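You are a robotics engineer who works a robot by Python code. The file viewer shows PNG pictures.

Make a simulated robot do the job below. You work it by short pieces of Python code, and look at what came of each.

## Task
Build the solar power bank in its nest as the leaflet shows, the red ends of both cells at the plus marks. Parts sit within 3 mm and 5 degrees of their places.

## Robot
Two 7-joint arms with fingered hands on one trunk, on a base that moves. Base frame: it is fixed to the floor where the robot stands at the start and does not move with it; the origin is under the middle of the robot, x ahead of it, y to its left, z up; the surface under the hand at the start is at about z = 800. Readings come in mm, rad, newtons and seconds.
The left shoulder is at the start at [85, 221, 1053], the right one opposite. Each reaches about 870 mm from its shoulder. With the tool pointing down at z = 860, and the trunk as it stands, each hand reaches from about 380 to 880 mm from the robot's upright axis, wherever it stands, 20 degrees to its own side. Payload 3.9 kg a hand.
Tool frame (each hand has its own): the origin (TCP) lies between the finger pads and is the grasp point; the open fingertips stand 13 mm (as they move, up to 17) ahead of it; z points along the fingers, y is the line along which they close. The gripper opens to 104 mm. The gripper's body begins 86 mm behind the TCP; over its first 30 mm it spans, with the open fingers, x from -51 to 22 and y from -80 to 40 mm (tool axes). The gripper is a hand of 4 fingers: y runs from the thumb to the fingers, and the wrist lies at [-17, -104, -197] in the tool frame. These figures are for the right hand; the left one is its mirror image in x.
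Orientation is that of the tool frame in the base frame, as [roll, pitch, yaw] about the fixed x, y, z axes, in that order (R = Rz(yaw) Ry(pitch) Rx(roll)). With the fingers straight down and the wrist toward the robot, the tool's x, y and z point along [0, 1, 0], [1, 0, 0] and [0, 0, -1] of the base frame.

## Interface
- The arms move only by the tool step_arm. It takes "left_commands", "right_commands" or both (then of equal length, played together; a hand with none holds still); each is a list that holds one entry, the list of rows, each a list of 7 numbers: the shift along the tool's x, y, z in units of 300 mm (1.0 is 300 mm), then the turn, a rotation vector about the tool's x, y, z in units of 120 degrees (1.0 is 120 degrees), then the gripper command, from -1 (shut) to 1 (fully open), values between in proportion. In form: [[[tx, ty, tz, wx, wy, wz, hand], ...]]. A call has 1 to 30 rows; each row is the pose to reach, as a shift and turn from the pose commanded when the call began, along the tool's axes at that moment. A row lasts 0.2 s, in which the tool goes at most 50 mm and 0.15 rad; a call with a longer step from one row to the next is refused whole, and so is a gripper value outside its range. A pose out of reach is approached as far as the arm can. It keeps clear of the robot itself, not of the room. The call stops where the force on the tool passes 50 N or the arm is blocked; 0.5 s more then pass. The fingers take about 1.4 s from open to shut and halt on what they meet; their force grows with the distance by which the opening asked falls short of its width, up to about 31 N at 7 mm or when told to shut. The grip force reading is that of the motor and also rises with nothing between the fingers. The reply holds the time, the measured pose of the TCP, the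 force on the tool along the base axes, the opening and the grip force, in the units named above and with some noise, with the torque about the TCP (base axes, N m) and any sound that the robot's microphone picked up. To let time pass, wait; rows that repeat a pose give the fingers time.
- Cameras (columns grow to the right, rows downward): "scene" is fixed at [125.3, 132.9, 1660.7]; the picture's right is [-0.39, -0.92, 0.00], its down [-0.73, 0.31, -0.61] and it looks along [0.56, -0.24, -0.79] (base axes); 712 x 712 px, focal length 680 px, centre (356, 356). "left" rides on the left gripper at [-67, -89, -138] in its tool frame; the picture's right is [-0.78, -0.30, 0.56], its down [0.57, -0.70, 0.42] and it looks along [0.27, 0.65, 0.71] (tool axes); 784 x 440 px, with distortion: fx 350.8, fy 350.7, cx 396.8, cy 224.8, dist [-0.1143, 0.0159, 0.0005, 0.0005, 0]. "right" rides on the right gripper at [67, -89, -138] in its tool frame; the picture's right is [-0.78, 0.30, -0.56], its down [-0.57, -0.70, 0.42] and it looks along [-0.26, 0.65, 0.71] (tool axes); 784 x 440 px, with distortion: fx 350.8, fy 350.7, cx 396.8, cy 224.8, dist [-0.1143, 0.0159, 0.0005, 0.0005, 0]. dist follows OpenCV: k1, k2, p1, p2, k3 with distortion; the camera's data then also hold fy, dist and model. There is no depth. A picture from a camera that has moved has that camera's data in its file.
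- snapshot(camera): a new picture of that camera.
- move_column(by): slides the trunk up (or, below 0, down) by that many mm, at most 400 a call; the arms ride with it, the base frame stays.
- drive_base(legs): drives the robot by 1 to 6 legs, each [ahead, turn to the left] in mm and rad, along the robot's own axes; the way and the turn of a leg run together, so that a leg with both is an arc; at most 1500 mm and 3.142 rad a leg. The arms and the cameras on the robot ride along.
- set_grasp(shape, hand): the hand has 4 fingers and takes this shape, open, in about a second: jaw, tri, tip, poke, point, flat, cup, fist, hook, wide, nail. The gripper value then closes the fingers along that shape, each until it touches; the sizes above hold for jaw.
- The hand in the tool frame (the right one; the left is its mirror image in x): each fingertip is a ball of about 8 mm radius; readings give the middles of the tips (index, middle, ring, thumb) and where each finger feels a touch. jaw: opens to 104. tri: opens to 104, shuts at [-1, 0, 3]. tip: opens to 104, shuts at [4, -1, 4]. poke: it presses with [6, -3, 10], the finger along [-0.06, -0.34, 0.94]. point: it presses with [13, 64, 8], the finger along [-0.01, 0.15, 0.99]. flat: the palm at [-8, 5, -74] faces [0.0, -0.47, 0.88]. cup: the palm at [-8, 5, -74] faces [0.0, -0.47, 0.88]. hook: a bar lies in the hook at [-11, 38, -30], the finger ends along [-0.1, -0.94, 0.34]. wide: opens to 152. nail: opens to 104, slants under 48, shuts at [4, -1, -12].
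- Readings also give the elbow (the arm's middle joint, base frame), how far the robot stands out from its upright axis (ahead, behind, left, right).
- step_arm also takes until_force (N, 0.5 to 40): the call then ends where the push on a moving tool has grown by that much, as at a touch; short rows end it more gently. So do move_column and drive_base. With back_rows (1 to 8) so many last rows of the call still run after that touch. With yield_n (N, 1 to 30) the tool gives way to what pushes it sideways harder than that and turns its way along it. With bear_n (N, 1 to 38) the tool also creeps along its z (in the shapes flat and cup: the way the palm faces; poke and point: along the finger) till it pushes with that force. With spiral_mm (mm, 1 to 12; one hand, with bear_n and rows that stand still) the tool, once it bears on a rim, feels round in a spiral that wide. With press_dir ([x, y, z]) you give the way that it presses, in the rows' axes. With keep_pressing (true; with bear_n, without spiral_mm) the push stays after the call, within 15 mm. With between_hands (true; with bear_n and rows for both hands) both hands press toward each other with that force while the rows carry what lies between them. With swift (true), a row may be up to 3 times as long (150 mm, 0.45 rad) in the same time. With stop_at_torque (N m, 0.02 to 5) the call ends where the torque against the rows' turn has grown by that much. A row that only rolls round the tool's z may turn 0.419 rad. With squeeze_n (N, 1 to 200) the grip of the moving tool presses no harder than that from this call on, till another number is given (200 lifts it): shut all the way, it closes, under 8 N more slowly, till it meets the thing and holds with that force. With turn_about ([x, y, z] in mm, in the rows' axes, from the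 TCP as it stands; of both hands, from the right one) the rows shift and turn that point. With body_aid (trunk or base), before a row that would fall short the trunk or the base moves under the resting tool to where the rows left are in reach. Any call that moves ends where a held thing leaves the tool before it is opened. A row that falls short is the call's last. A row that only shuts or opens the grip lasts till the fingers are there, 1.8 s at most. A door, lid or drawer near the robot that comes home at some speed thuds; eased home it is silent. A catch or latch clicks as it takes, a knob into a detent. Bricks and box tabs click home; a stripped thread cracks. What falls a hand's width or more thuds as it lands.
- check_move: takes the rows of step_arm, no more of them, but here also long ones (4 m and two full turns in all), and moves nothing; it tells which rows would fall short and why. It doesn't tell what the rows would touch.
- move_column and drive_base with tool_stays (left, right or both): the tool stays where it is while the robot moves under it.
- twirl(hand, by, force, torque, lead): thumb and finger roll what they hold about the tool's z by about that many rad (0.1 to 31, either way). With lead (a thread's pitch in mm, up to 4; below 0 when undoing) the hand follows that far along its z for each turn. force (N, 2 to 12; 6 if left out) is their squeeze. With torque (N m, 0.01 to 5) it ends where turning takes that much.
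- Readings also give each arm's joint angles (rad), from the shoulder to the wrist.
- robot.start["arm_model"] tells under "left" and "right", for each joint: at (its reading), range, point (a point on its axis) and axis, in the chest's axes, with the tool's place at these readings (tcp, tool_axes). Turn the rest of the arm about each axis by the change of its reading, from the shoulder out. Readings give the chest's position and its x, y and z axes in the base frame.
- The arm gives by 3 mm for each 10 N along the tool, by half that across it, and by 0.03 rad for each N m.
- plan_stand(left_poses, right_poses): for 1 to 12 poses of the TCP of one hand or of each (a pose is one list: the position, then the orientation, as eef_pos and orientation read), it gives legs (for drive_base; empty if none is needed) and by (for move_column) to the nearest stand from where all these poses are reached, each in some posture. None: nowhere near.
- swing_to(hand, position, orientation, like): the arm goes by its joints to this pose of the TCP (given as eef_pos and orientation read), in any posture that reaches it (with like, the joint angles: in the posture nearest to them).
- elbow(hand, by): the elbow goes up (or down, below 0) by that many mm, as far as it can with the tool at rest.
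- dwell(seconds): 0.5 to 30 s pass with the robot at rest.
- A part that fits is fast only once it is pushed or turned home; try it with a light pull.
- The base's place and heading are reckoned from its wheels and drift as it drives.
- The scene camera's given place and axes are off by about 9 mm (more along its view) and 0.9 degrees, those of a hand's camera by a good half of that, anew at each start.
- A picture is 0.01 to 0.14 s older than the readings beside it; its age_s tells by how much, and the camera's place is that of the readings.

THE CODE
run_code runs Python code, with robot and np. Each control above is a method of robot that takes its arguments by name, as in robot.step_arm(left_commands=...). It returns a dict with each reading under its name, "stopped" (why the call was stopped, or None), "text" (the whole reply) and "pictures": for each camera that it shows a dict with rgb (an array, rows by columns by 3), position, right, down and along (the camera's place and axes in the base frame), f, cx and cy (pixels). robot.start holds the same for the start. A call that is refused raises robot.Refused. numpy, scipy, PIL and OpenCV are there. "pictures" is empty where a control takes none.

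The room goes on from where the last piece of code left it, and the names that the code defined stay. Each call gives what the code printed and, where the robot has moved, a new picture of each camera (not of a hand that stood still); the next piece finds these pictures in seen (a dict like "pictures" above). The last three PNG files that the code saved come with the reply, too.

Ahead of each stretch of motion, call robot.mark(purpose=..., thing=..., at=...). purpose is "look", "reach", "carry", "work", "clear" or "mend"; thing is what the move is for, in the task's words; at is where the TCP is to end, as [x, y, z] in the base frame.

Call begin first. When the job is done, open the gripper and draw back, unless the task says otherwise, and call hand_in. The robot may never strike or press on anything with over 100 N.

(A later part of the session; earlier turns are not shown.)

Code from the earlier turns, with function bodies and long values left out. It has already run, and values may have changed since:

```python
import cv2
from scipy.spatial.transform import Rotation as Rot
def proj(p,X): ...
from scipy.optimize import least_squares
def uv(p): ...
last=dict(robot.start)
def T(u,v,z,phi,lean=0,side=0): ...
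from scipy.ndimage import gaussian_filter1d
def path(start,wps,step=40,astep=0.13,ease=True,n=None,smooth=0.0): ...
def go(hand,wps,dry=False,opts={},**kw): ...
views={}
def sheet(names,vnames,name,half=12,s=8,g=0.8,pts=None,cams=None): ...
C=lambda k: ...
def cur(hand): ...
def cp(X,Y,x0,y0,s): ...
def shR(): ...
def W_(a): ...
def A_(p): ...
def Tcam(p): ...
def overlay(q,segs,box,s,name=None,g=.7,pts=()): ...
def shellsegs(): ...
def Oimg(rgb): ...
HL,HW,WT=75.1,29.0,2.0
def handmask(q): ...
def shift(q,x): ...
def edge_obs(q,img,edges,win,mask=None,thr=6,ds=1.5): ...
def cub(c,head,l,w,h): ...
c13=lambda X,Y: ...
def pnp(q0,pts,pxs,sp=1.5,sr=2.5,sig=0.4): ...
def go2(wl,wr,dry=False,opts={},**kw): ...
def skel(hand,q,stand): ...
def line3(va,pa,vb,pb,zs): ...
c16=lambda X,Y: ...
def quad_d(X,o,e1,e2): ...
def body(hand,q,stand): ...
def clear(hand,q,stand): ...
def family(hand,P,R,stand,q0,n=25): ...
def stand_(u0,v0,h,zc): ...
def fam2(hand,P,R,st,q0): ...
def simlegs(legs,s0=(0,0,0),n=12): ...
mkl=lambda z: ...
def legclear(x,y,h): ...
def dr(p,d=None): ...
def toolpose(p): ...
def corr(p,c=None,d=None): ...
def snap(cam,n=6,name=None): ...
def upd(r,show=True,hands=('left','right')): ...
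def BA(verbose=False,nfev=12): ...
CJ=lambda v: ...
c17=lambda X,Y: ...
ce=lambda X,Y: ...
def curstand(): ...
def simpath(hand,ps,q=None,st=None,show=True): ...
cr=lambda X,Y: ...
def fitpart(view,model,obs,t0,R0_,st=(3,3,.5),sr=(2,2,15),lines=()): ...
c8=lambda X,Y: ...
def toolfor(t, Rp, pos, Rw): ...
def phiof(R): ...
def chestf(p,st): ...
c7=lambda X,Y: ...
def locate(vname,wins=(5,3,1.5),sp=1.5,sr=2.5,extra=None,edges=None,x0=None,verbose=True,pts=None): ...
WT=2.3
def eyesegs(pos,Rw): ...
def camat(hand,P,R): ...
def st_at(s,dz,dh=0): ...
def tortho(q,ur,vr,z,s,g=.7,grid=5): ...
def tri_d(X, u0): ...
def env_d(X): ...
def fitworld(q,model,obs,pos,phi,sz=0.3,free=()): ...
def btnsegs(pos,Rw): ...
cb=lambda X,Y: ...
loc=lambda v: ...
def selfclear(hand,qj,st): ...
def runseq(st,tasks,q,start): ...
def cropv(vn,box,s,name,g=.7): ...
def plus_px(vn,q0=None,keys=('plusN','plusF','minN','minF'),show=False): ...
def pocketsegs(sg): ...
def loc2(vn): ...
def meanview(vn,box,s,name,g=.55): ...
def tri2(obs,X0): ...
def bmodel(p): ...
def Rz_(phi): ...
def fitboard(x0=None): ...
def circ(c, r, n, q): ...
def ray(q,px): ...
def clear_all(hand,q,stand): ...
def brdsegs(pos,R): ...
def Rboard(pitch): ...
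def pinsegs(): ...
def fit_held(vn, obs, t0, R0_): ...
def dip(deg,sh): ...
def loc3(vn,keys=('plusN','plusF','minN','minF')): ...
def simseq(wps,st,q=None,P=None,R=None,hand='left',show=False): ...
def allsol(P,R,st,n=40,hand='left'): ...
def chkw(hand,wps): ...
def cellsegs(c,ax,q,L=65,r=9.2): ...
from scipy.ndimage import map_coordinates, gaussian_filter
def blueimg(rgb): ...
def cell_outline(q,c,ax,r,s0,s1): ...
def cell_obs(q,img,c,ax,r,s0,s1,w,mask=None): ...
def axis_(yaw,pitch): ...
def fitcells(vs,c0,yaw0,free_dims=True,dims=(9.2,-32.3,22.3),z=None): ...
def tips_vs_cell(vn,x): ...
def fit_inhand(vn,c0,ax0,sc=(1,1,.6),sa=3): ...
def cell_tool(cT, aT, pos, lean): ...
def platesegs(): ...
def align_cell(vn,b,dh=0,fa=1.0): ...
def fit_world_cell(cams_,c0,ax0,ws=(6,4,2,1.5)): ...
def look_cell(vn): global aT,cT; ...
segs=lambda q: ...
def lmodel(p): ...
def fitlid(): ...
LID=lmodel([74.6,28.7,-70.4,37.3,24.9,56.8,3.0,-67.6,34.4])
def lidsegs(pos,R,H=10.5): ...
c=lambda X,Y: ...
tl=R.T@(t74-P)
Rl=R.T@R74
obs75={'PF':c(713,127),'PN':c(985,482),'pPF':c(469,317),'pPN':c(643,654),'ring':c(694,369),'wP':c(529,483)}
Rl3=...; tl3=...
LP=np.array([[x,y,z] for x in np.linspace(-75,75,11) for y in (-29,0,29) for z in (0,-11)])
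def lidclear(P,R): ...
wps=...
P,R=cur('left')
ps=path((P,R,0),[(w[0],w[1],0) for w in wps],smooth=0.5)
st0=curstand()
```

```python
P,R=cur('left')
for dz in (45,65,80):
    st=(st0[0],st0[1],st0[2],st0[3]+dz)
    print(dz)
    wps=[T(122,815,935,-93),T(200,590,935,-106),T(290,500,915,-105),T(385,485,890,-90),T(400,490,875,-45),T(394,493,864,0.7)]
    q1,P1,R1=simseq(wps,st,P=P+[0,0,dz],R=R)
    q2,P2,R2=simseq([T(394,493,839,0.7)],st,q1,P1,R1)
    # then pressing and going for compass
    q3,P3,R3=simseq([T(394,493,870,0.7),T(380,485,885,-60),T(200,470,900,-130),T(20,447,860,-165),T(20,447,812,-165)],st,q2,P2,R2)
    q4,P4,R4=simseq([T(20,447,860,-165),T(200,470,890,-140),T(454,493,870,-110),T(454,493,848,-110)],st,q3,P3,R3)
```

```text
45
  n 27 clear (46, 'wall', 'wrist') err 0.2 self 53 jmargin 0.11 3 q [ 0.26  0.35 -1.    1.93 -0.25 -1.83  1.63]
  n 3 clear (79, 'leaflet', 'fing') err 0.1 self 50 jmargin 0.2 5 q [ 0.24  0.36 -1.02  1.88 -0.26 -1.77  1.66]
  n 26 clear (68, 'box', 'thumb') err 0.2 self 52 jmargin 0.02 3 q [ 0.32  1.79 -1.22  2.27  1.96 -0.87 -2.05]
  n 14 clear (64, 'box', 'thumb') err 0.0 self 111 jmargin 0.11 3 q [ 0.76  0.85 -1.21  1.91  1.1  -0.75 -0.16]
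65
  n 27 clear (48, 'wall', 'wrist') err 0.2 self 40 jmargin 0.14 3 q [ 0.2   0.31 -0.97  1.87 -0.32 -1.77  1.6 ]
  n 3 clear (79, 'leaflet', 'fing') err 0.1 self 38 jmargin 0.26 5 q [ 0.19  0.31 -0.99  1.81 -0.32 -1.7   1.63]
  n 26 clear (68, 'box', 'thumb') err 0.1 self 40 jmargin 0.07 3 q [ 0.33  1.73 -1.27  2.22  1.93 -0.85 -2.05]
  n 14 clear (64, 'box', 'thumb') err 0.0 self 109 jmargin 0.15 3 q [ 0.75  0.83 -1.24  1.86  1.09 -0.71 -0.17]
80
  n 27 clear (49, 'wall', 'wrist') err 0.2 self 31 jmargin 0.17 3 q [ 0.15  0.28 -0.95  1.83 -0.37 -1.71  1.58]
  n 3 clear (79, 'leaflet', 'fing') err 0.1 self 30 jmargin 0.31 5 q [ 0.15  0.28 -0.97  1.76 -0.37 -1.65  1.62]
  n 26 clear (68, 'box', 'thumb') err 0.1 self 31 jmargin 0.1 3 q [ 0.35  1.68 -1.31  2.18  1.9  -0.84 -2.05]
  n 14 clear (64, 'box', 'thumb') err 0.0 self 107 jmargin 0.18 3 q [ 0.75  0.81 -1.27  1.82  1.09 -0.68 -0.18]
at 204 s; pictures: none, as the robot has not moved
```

```python
r=upd(robot.move_column(by=50),hands=('left',))
print(last['chest position'])
wps=[T(122,815,935,-93),T(200,590,935,-106),T(290,500,915,-105),T(385,485,890,-90),T(400,490,875,-45),T(394,493,864,0.7)]
ps=go('left',wps,dry=True,smooth=0.5)
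print(min(min(lidclear(p[0],p[1]).values()) for p in ps))
for p in ps[:6]: print(uv(p[0]).round(0),{k:v for k,v in lidclear(p[0],p[1]).items() if v<60})
```

```text
t 204.8 stopped: None
left xyz [854.1 205.9 895.7] uvz [121.46 870.13 895.7 ] phi -90.1 zaxis [-0.   -0.01 -1.  ] F [-0.3, 0.2, -0.6] gap 51.5 gf 11.8
  > left_touch: [[-9.7, 27.9, 3.8], [11.1, 28.4, 4.4], -, [-0.9, -29.9, 3.0]]
   cam-derived uvz [114.   867.36 896.08] shell [-282.21  374.79   70.56] phi -89.88 [0.0005, -0.0093, -1.0] tips [[-9.7, 33.4, 4.0], [11.3, 32.1, 4.4], [30.1, -5.2, -64.0], [0.3, -36.7, 3.3]] q [0.777, 1.129, -0.787, 0.799, 2.065, -1.194, -1.375]
[152.3, -138.5, 1261.9]
27 rows; every row is in reach
31
[116. 853. 907.] {'box': 53, 'wall': 46}
[121. 826. 925.] {'box': 35}
[131. 789. 935.] {'box': 35}
[144. 752. 935.] {'box': 35}
[157. 715. 935.] {'box': 35}
[170. 678. 935.] {'box': 35}
at 205 s; pictures: scene, right, left
```

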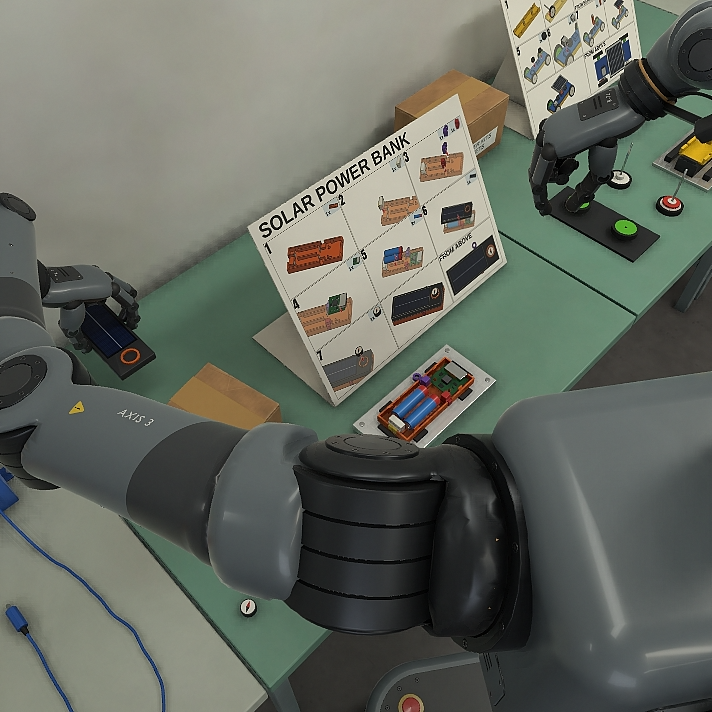

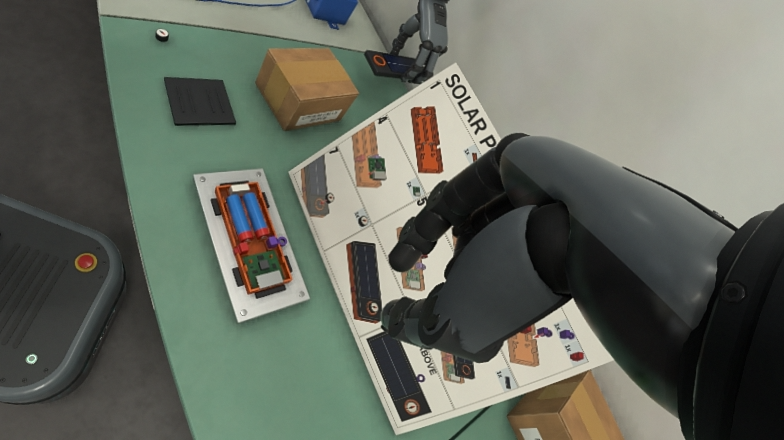

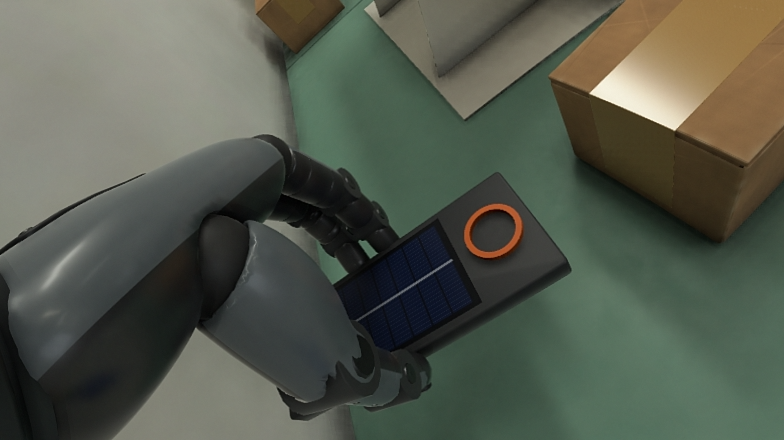

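```python
snap('right',8,'R26')
q=locate('R26',wins=(5,3,1.5))
overlay(q,shellsegs(),(190,160,320,330),6,'a.png')
r=go('left',wps,smooth=0.5)
snap('left',6,'L76'); snap('right',8,'R27')
overlay(C('L76'),shellsegs(),(300,120,640,440),3.4,'b.png')
overlay(C('R27'),shellsegs(),(150,130,350,350),5,'c.png')
```

```text
R26 n 307 rms px 0.96 ptres [] dx [ 1.36  2.06 -5.21  0.57  0.87 -0.25] tool in shell [155.14 -38.73 289.99] read [156.64 -40.67 295.26]
t 210.4 stopped: None
left xyz [ 605.1 -189.6  863.9] uvz [398.18 493.51 863.9 ] phi -0.0 zaxis [ 0. -0. -1.] F [-0.9, 0.1, 0.1] gap 51.0 gf 12.1
  > left_touch: [[-10.6, 28.2, 4.3], [11.3, 28.0, 3.1], -, [-0.2, -29.5, 3.2]]
  > left joints allow a turn about the tool's z of: [5.236, -0.524]
   cam-derived uvz [393.32 492.54 863.31] shell [-3.71 -0.64 37.79] phi 0.19 [0.0009, -0.0036, -1.0] tips [[-9.7, 33.4, 4.0], [11.3, 32.1, 4.4], [29.8, -3.9, -65.3], [0.3, -36.7, 3.3]] q [0.225, 0.335, -0.984, 1.918, -0.284, -1.803, 1.606]
at 210 s; pictures: scene, left, a.png, b.png, c.png
```

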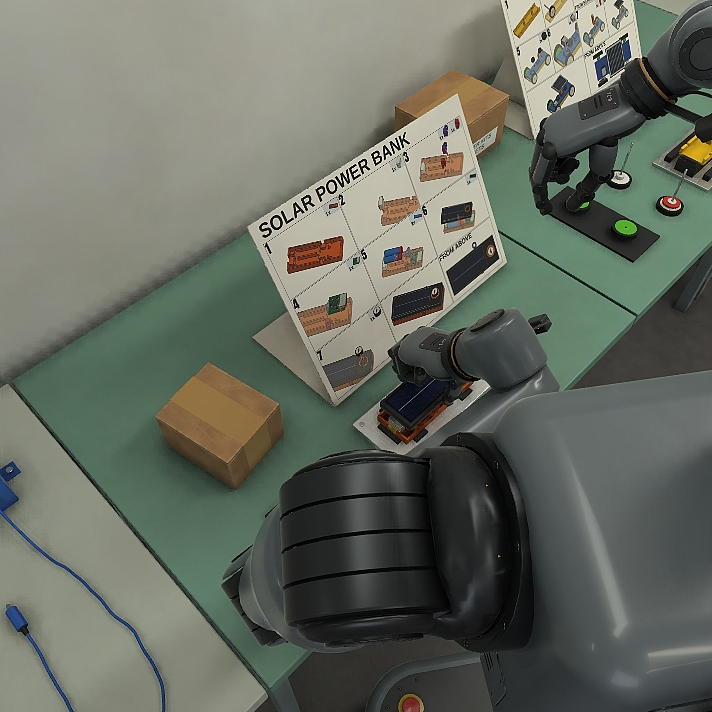

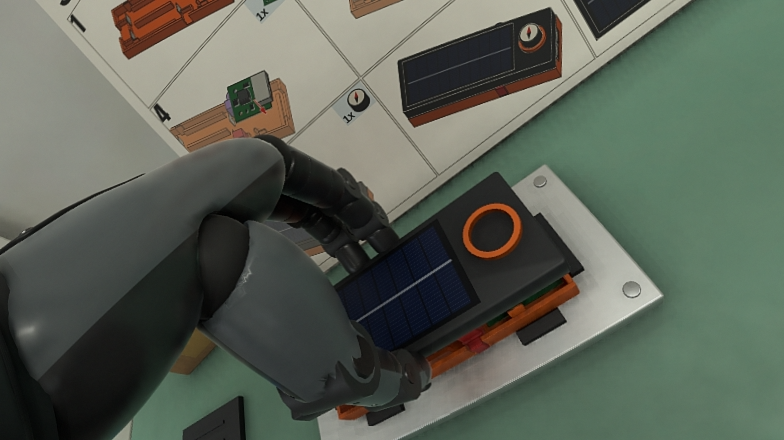

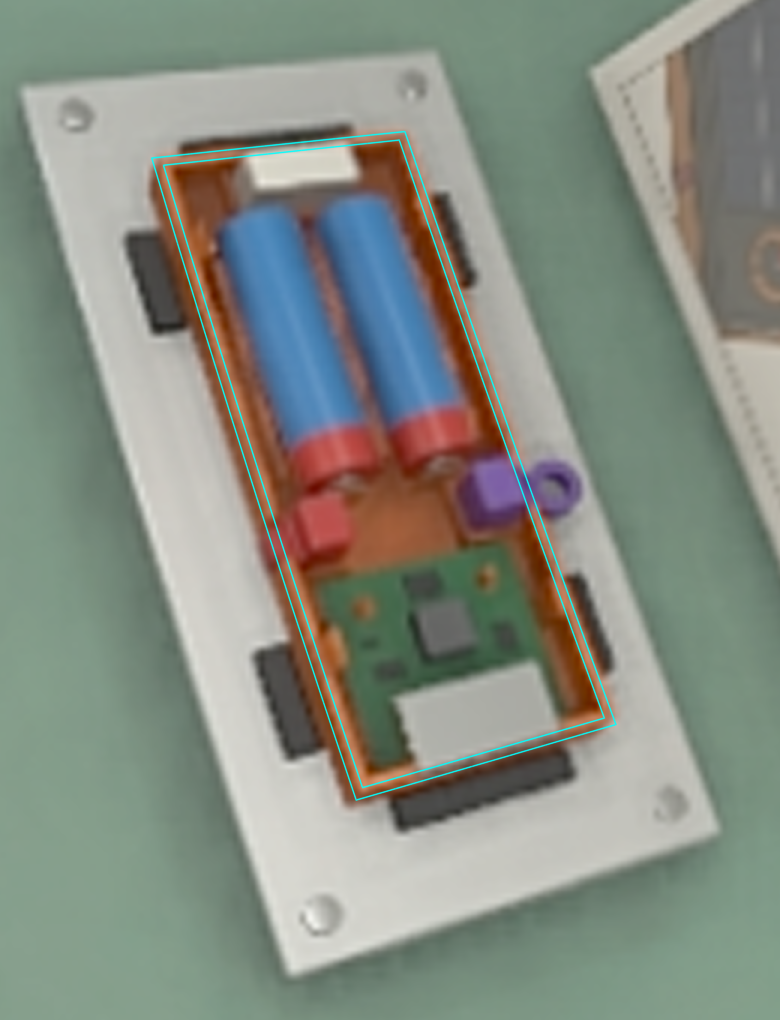

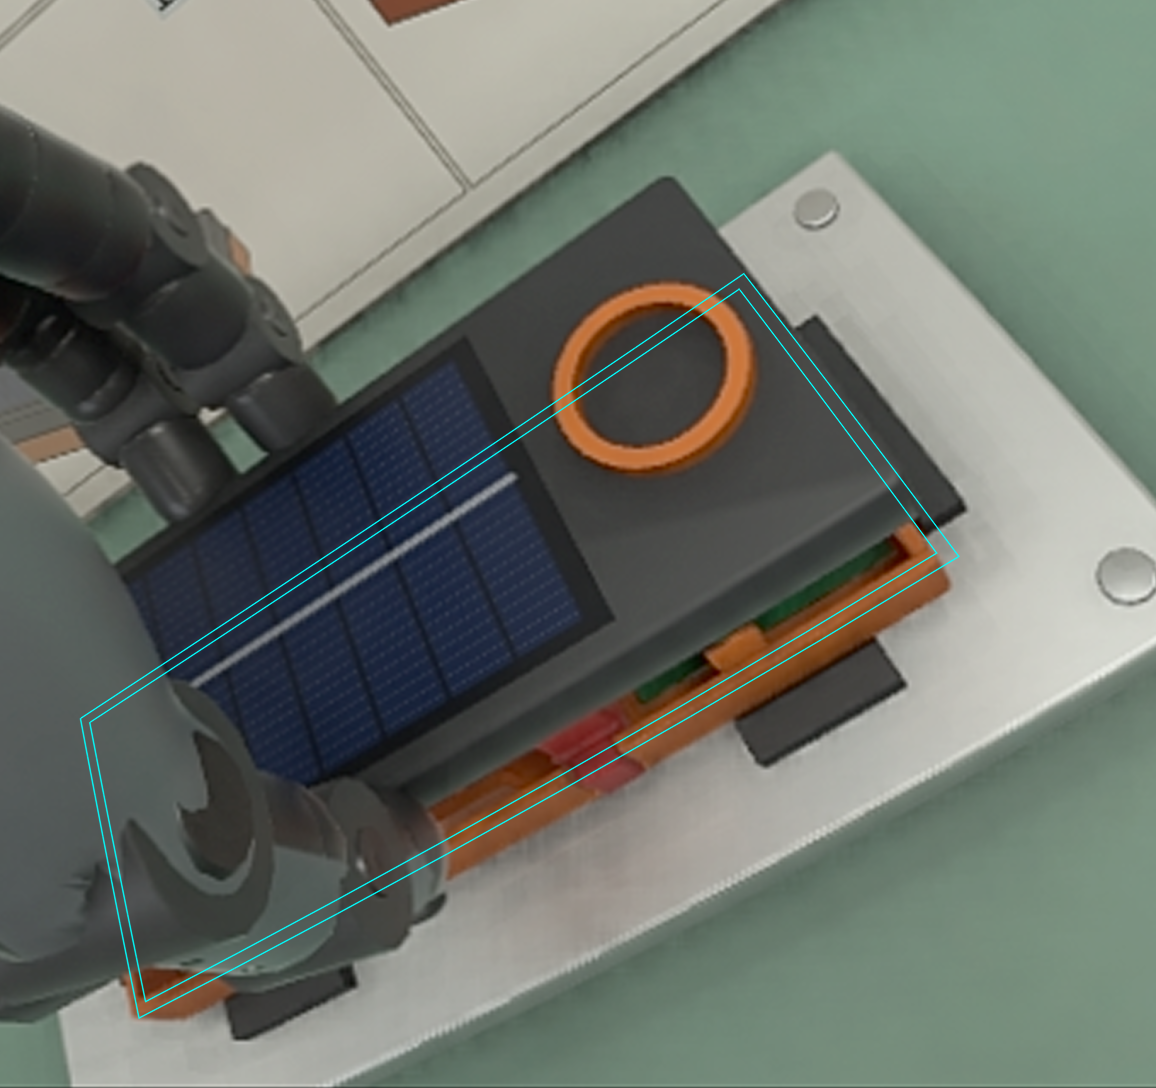

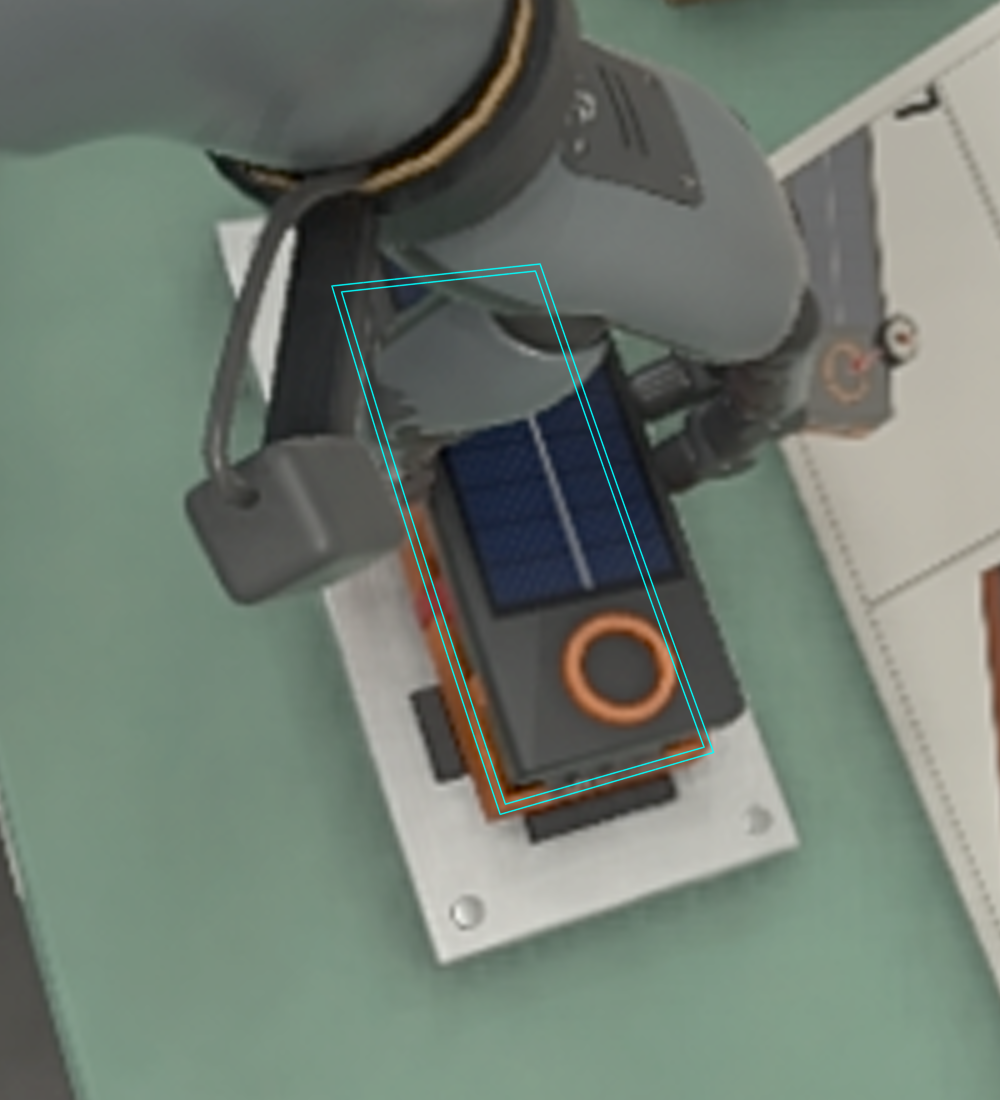

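```python
def hit(q,px,h):
    o=q['position']; d=ray(q,px); d=np.array(d).ravel()[-3:]
    z=W_([0,0,h])[2]; return A_(o+d*(z-o[2])/d[2])
c=lambda X,Y:cp(X,Y,300,120,3.4)
q=C('L76')
g={'rPN':hit(q,c(1128,572),-12.9),'rPF':hit(q,c(817,207),-12.9),'bN1':hit(q,c(902,681),-9.5),'bN2':hit(q,c(765,762),-9.5),'bE1':hit(q,c(965,507),-9.5),'bE2':hit(q,c(818,314),-9.5),'bM2':hit(q,c(243,1036),-9.5),'plPF':hit(q,c(834,150),-13.9)}
for k,v in g.items(): print(k,v)
locv={k:v['loc'] for k,v in views.items() if 'loc' in v}
for k,qq in locv.items():
    pp=proj(qq,W_(np.array(list(g.values()))))
    print(k,A_(qq['position']).round(0),[int(0<a<784 and 0<b<440 and not handmask(qq)[int(b),int(a)]) for a,b in pp])
```

```text
rPN [ 92.93 -38.93 -12.9 ]
rPF [ 92.92  40.52 -12.9 ]
bN1 [ 59.38 -36.82  -9.5 ]
bN2 [ 36.91 -37.11  -9.5 ]
bE1 [ 80.59 -20.17  -9.5 ]
bE2 [81.18 20.4  -9.5 ]
bM2 [-61.85 -36.78  -9.5 ]
plPF [101.96  49.33 -13.9 ]
L4 [ 17. -65. 180.] [0, 1, 1, 1, 1, 1, 1, 1]
L5 [ 17. -67. 155.] [0, 1, 1, 1, 1, 1, 1, 1]
L6 [ 18. -66. 141.] [0, 1, 1, 1, 1, 1, 1, 1]
L7 [ 18. -68. 142.] [0, 1, 1, 1, 1, 1, 1, 1]
L8 [ 18. -69. 142.] [0, 1, 1, 1, 1, 1, 1, 1]
L9 [ 18. -69. 144.] [0, 1, 1, 1, 1, 1, 1, 1]
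L10 [ 19. -69. 139.] [0, 1, 1, 1, 1, 1, 1, 1]
L11 [ 19. -68. 142.] [0, 1, 1, 1, 1, 1, 1, 1]
L12 [ 19. -68. 145.] [0, 1, 1, 1, 1, 1, 1, 1]
L13 [ 20. -63. 200.] [1, 1, 1, 1, 1, 1, 1, 1]
L15 [  49. -101.  137.] [1, 1, 1, 1, 1, 1, 0, 1]
L17 [-144.   64.  306.] [1, 1, 1, 1, 1, 1, 1, 1]
R10 [-46. 122. 171.] [0, 1, 0, 0, 0, 1, 0, 1]
R11 [-43. 121. 160.] [0, 1, 0, 0, 0, 1, 0, 1]
R12 [-43. 119. 148.] [0, 1, 0, 0, 0, 1, 0, 1]
R13 [-44. 118. 178.] [0, 1, 0, 0, 0, 1, 0, 1]
R14 [ 212. -135.  216.] [1, 1, 1, 1, 1, 1, 1, 1]
L28 [-74.  32. 154.] [0, 1, 0, 0, 0, 0, 1, 0]
R18 [ 164. -162.  285.] [1, 1, 1, 1, 1, 1, 1, 1]
L29 [-78.  32. 146.] [0, 1, 0, 0, 0, 0, 1, 0]
L30 [-75.  32. 145.] [0, 1, 0, 0, 0, 0, 1, 0]
L31 [-76.  33. 133.] [0, 1, 0, 0, 0, 0, 1, 0]
L32 [-74.  33. 164.] [0, 1, 0, 0, 0, 0, 1, 0]
R19 [ 165. -161.  286.] [1, 1, 1, 1, 1, 1, 1, 1]
R20 [ 165. -161.  286.] [1, 1, 1, 1, 1, 1, 1, 1]
L44 [-40.  73. 123.] [0, 1, 1, 1, 0, 0, 1, 1]
R21 [ 165. -160.  316.] [1, 1, 1, 1, 1, 1, 1, 1]
L45 [-40.  74. 116.] [0, 1, 1, 1, 0, 0, 1, 1]
L46 [-40.  74. 115.] [0, 1, 1, 1, 0, 0, 1, 1]
R22 [ 164. -160.  315.] [1, 1, 1, 1, 1, 1, 1, 1]
L47 [-37.  74. 109.] [0, 1, 0, 1, 0, 0, 1, 1]
L48 [-48.  76. 101.] [0, 1, 0, 1, 0, 0, 1, 1]
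L49 [-48.  76. 118.] [0, 1, 1, 1, 0, 0, 1, 1]
L54 [-109.   63.  138.] [0, 0, 0, 0, 0, 0, 1, 0]
L55 [-114.   57.  138.] [0, 0, 0, 0, 0, 0, 1, 0]
L56 [-114.   57.  131.] [0, 0, 0, 0, 0, 0, 1, 0]
L57 [-123.   58.  124.] [0, 0, 0, 0, 0, 0, 1, 0]
L58 [-123.   58.  151.] [0, 0, 0, 0, 0, 0, 1, 0]
R23 [ 164. -158.  451.] [1, 1, 1, 1, 1, 1, 1, 1]
L59 [-120.   58.  131.] [0, 0, 0, 0, 0, 0, 1, 0]
R24 [ 163. -158.  452.] [1, 1, 1, 1, 1, 1, 1, 1]
L65 [-113.   23.  148.] [0, 0, 0, 0, 0, 0, 1, 1]
L66 [-112.   23.  138.] [0, 0, 0, 0, 0, 0, 1, 1]
L67 [-113.   24.  155.] [0, 0, 0, 0, 0, 0, 1, 1]
L68 [-112.   40.  138.] [0, 0, 0, 0, 0, 0, 1, 1]
L69 [-120.   38.  135.] [0, 0, 0, 0, 0, 0, 1, 1]
R25 [ 163. -156.  450.] [1, 1, 1, 1, 1, 1, 1, 1]
R26 [ 163. -158.  431.] [1, 1, 1, 1, 1, 1, 1, 1]
at 210 s; pictures: none, as the robot has not moved
```

```python
gw={k:W_(v) for k,v in g.items()}
cams=dict(locv); cams['L76']=C('L76'); cams['R27']=C('R27')
names=list(g.keys())
org=sheet(names,['L13','L15','L44','L49','R22','R26','R27','L76'],'a.png',half=9,s=9,g=0.7,pts=gw,cams=cams)
```

```text
at 210 s; pictures: a.png
```

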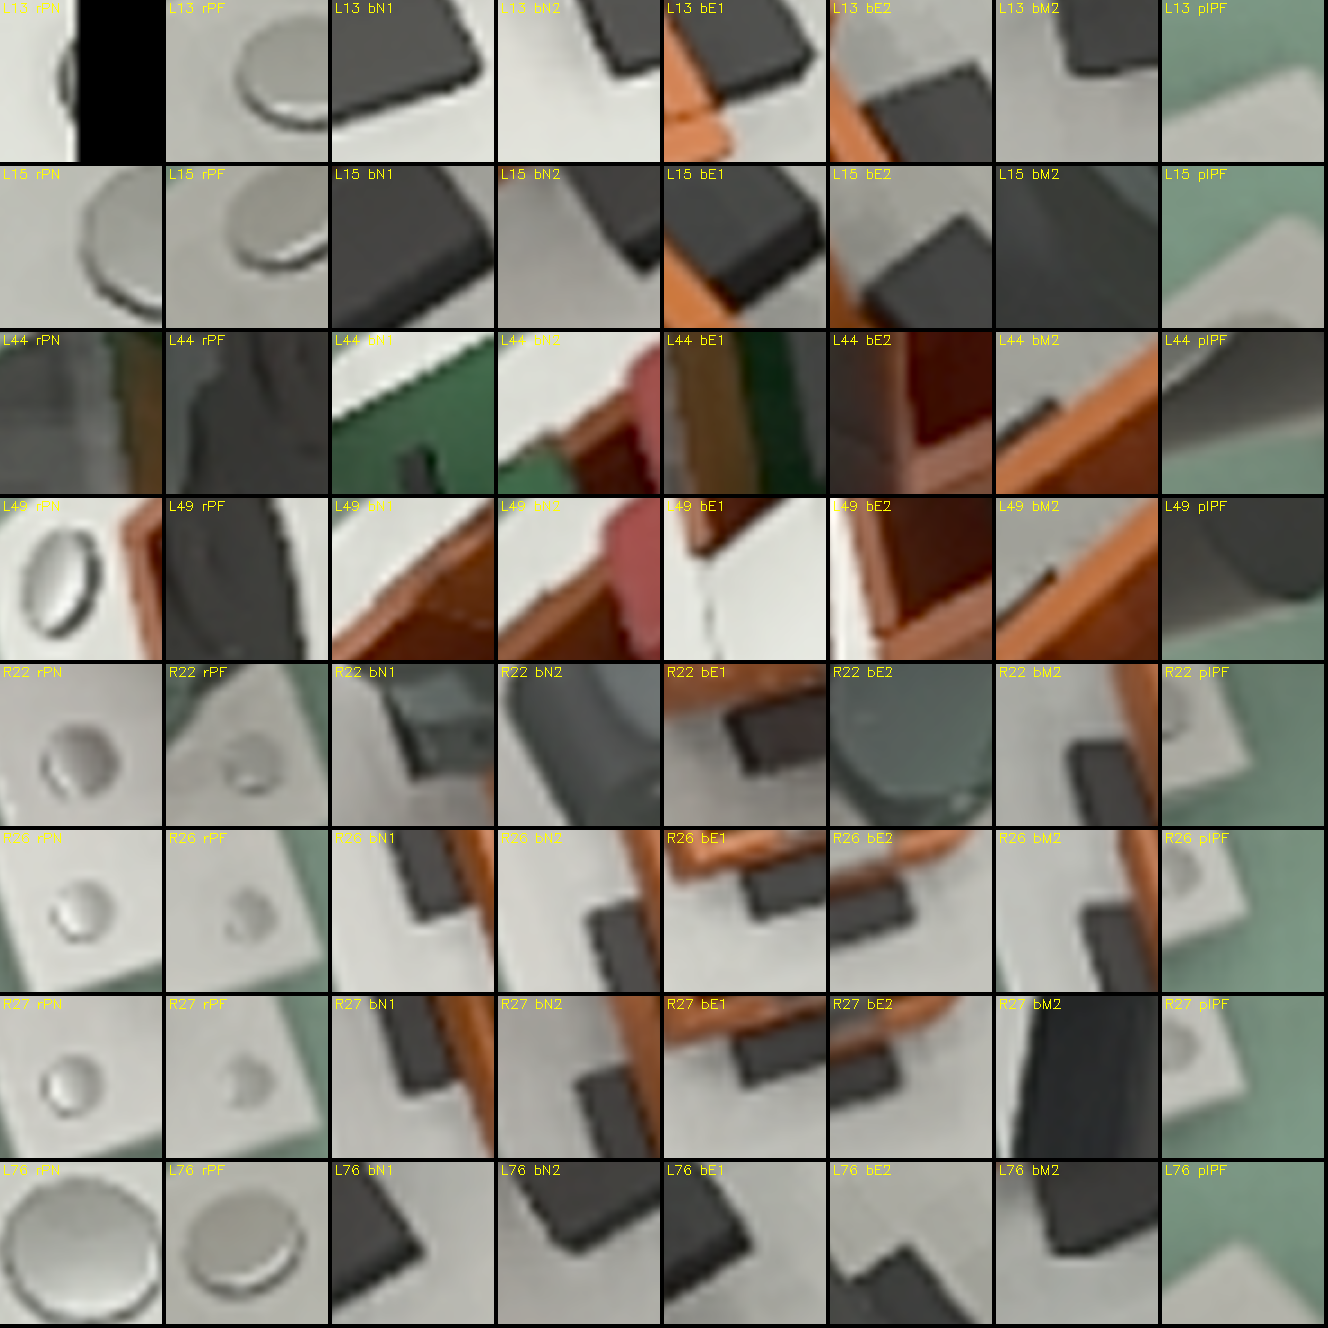

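```python
overlay(C('L76'),[],(480,250,600,350),10,'a.png',g=0.75)
overlay(C('L76'),[],(320,340,480,440),7,'b.png',g=0.75)
overlay(C('R27'),[],(220,220,320,310),11,'c.png',g=0.6)
```

```text
at 210 s; pictures: a.png, b.png, c.png
```

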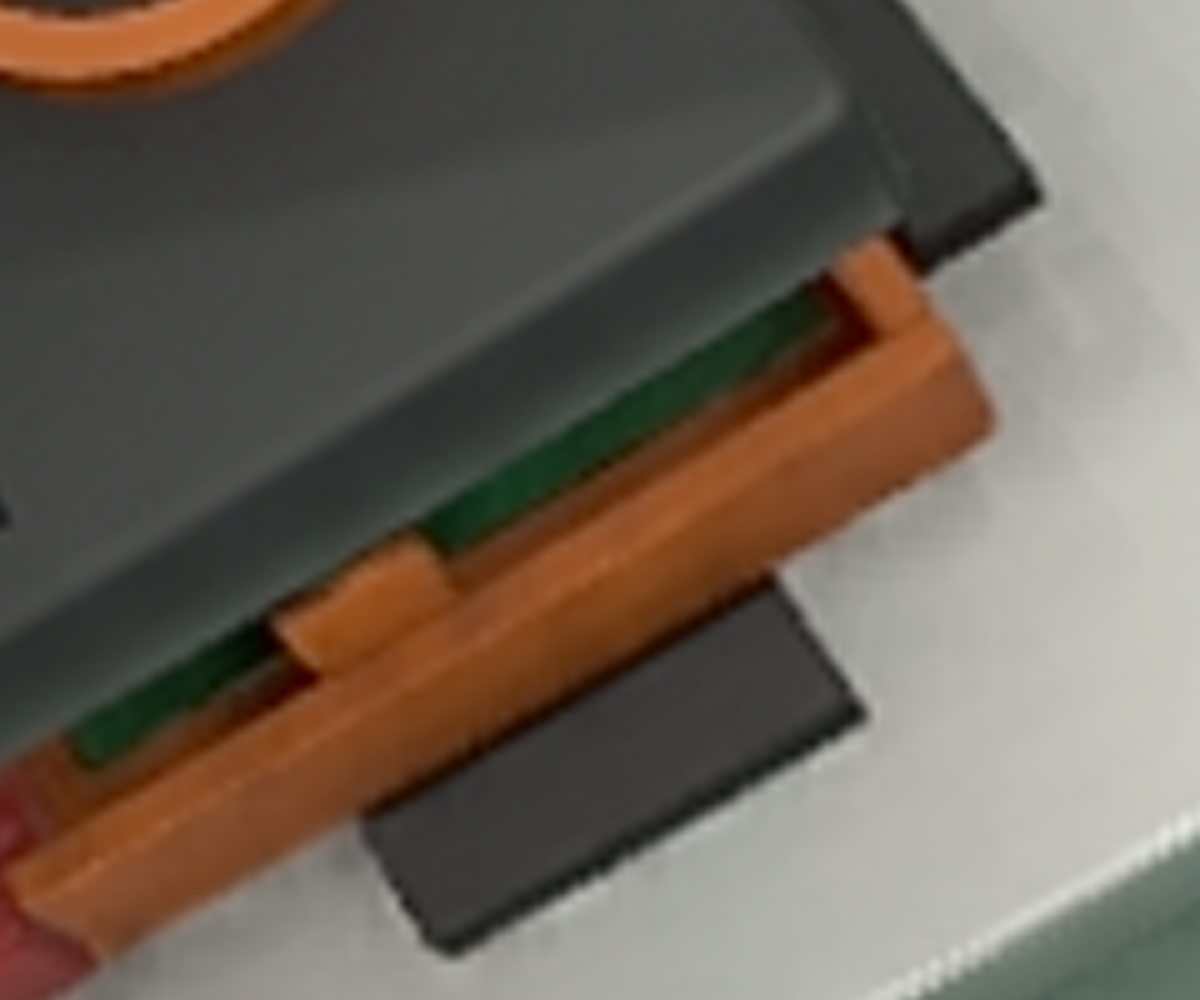

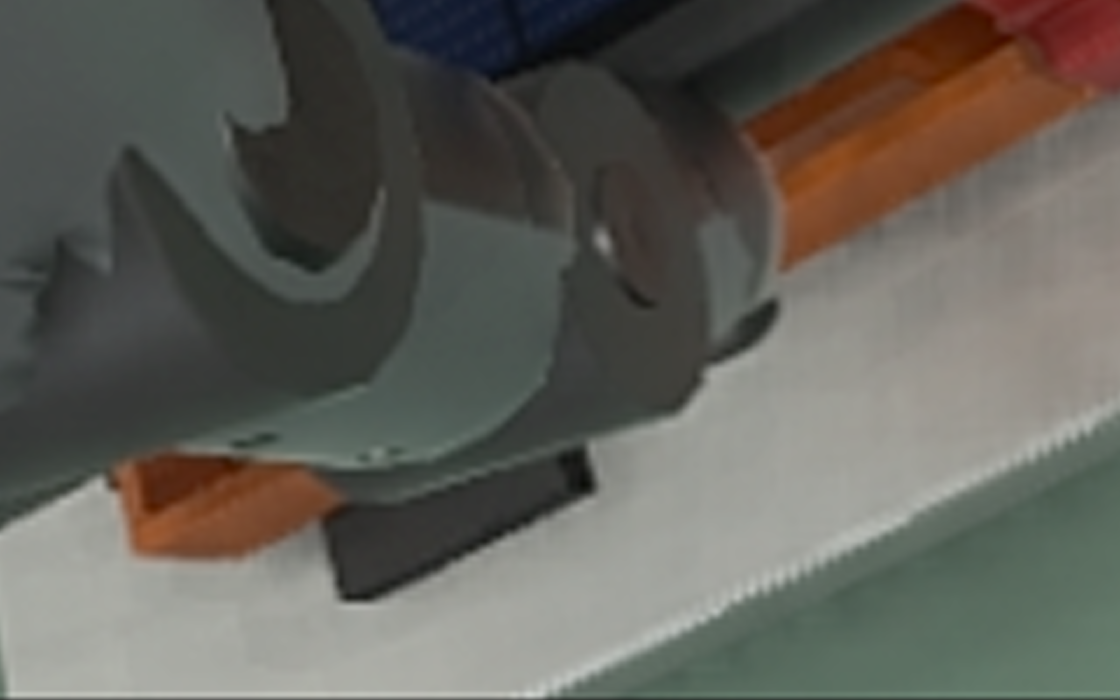

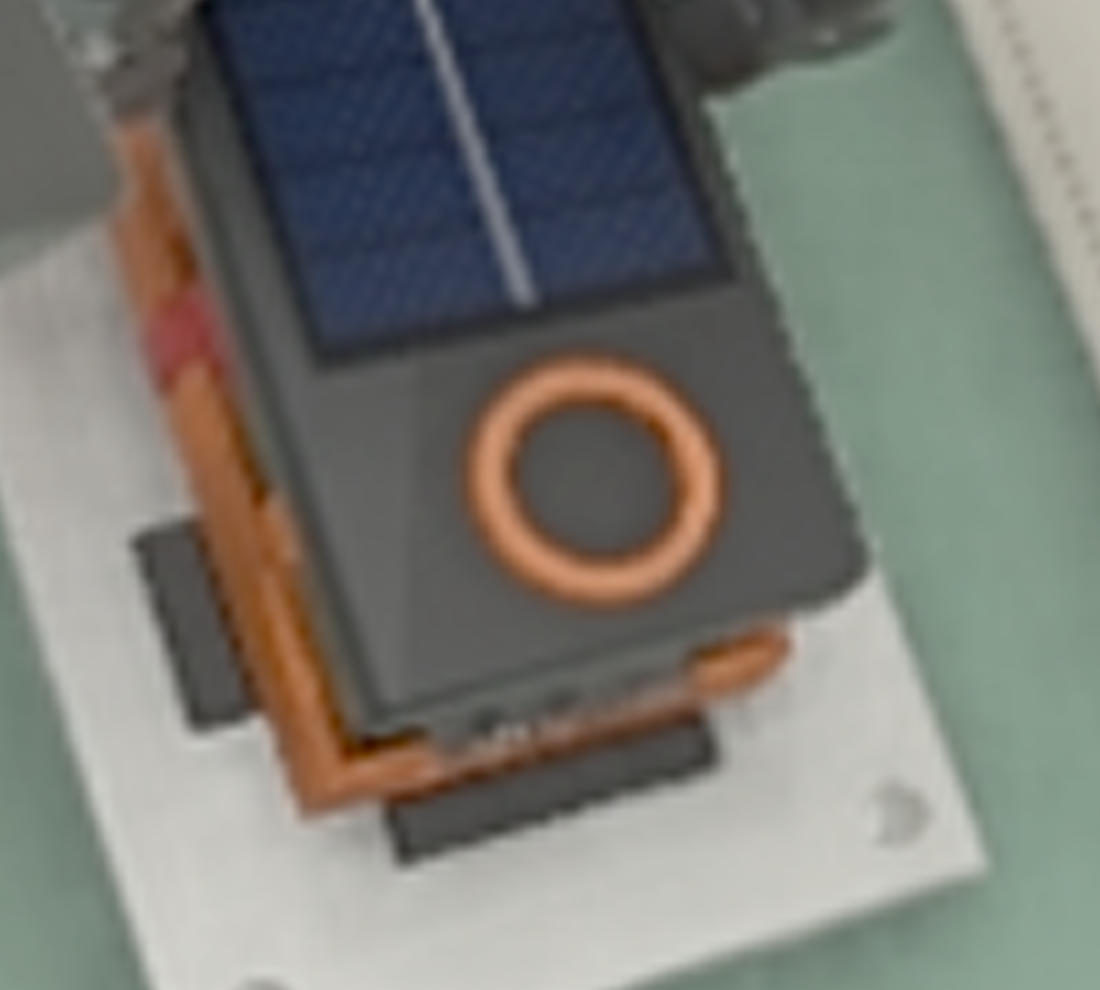

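```python
def track(vref,vnew,boxes,h=-12):
    """re-locate a (nearly) unmoved camera from static features"""
    q0=views[vref]['loc']; a=cv2.cvtColor(views[vref]['rgb'].astype(np.uint8),cv2.COLOR_RGB2GRAY); b=cv2.cvtColor(views[vnew]['rgb'].astype(np.uint8),cv2.COLOR_RGB2GRAY)
    p0=np.float32(boxes).reshape(-1,1,2)
    p1,st,er=cv2.calcOpticalFlowPyrLK(a,b,p0,None,winSize=(9,9),maxLevel=1,criteria=(3,50,0.001))
    X=np.array([W_(hit(q0,p.ravel(),h)) for p in p0]); p1=p1.reshape(-1,2)
    f=lambda x:np.r_[((proj(shift(q0,x),X)-p1)/0.2).ravel(),x/np.r_[[1.5]*3,[2]*3]]
    s=least_squares(f,np.zeros(6),loss='soft_l1'); print('flow',(p1-p0.reshape(-1,2)).round(2).tolist(),'dx',s.x,'res',(s.fun[:-6]*.2).round(2))
    views[vnew]['loc']=shift(q0,s.x); return views[vnew]['loc']
RP=proj(locv['R26'],W_(np.array([g[k] for k in ('rPN','rPF','bN1','bE1','plPF')]+[[102,-49,-13.9]])))
RP=np.r_[RP,[[290,171],[397,432]]]
qR=track('R26','R27',RP)
def ringfit(q,c0,R_,r=(13.5,10.4),win=2.0):
    """edge points of the orange ring, for later fitting"""
    img=Oimg(q['rgb']); out=[]
    for rr,sg in zip(r,(-1,1)):
        th=np.linspace(0,2*np.pi,37)
        for t in th[:-1]:
            d=np.array([np.cos(t),np.sin(t),0]); p=np.array([56.8,0,3])+rr*d
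            u=proj(q,c0+R_@p)[0]; n=proj(q,c0+R_@(p+0.3*sg*d))[0]-u; n/=np.linalg.norm(n)
            tt=np.arange(-win-1.5,win+1.51,.25); pp=u+tt[:,None]*n
            pr=map_coordinates(q['rgb'][...,0].astype(np.float32),[pp[:,1],pp[:,0]],order=1); gq=gaussian_filter1d(pr,2.0,order=1)*4
            j=int(np.argmax(np.where(np.abs(tt)<=win,gq,-1e9)))
            if gq[j]<8 or not(gq[j]>=gq[j-1] and gq[j]>=gq[j+1]): continue
            o=0.5*(gq[j-1]-gq[j+1])/(gq[j-1]-2*gq[j]+gq[j+1]-1e-9); out.append((p,n,u+(tt[j]+o*.25)*n))
    return out
ca=lambda X,Y:cp(X,Y,480,250,10); cb=lambda X,Y:cp(X,Y,320,340,7); cc=lambda X,Y:cp(X,Y,220,220,11)
qL=locate('L76',wins=(2,1.5),edges=[((a0,-(HW-WT),0),(a1,-(HW-WT),0),(0,-1,0)) for a0,a1 in ((51,71),(27,39),(2,10),(-71,-66))],pts=[((72.8,-26.7,0),ca(876,337)),((-72.8,-26.7,0),cb(141,519))],extra=None)
Pt,Rt=views['L76']['tooltrue']
lp=Pt+Rt@tl3; lR=Rt@Rl3
print('lid',A_(lp),np.degrees(Rot.from_matrix(shR().T@lR).as_rotvec()))
overlay(qL,shellsegs()+lidsegs(lp,lR),(320,150,600,440),4,'a.png')
overlay(qR,shellsegs()+lidsegs(lp,lR),(220,190,320,310),9,'b.png')
```

```text
flow [[-0.2199999988079071, -0.1899999976158142], [-0.12999999523162842, 0.019999999552965164], [-0.6600000262260437, 0.33000001311302185], [-0.44999998807907104, 0.5899999737739563], [-0.23999999463558197, 0.009999999776482582], [-0.07999999821186066, -0.10999999940395355], [35.880001068115234, -14.789999961853027], [-0.4000000059604645, -0.33000001311302185]] dx [ 0.13  1.09  0.39 -2.51 -0.18 -0.42] res [ -0.02   0.15  -0.09  -0.09   0.43  -0.39   0.23  -0.64   0.02  -0.08  -0.16   0.08 -36.01  14.55   0.04   0.23]
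L76 n 28 rms px 0.32 ptres [0.2 0.4 0.  0.1] dx [-0.2  -3.17  1.09  0.36  0.33 -2.85] tool in shell [-0.65 -1.83 38.9 ] read [-3.71 -0.64 37.79]
lid [ 1.99 -1.84 35.15] [-1.55  0.81 -0.68]
at 210 s; pictures: a.png, b.png
```

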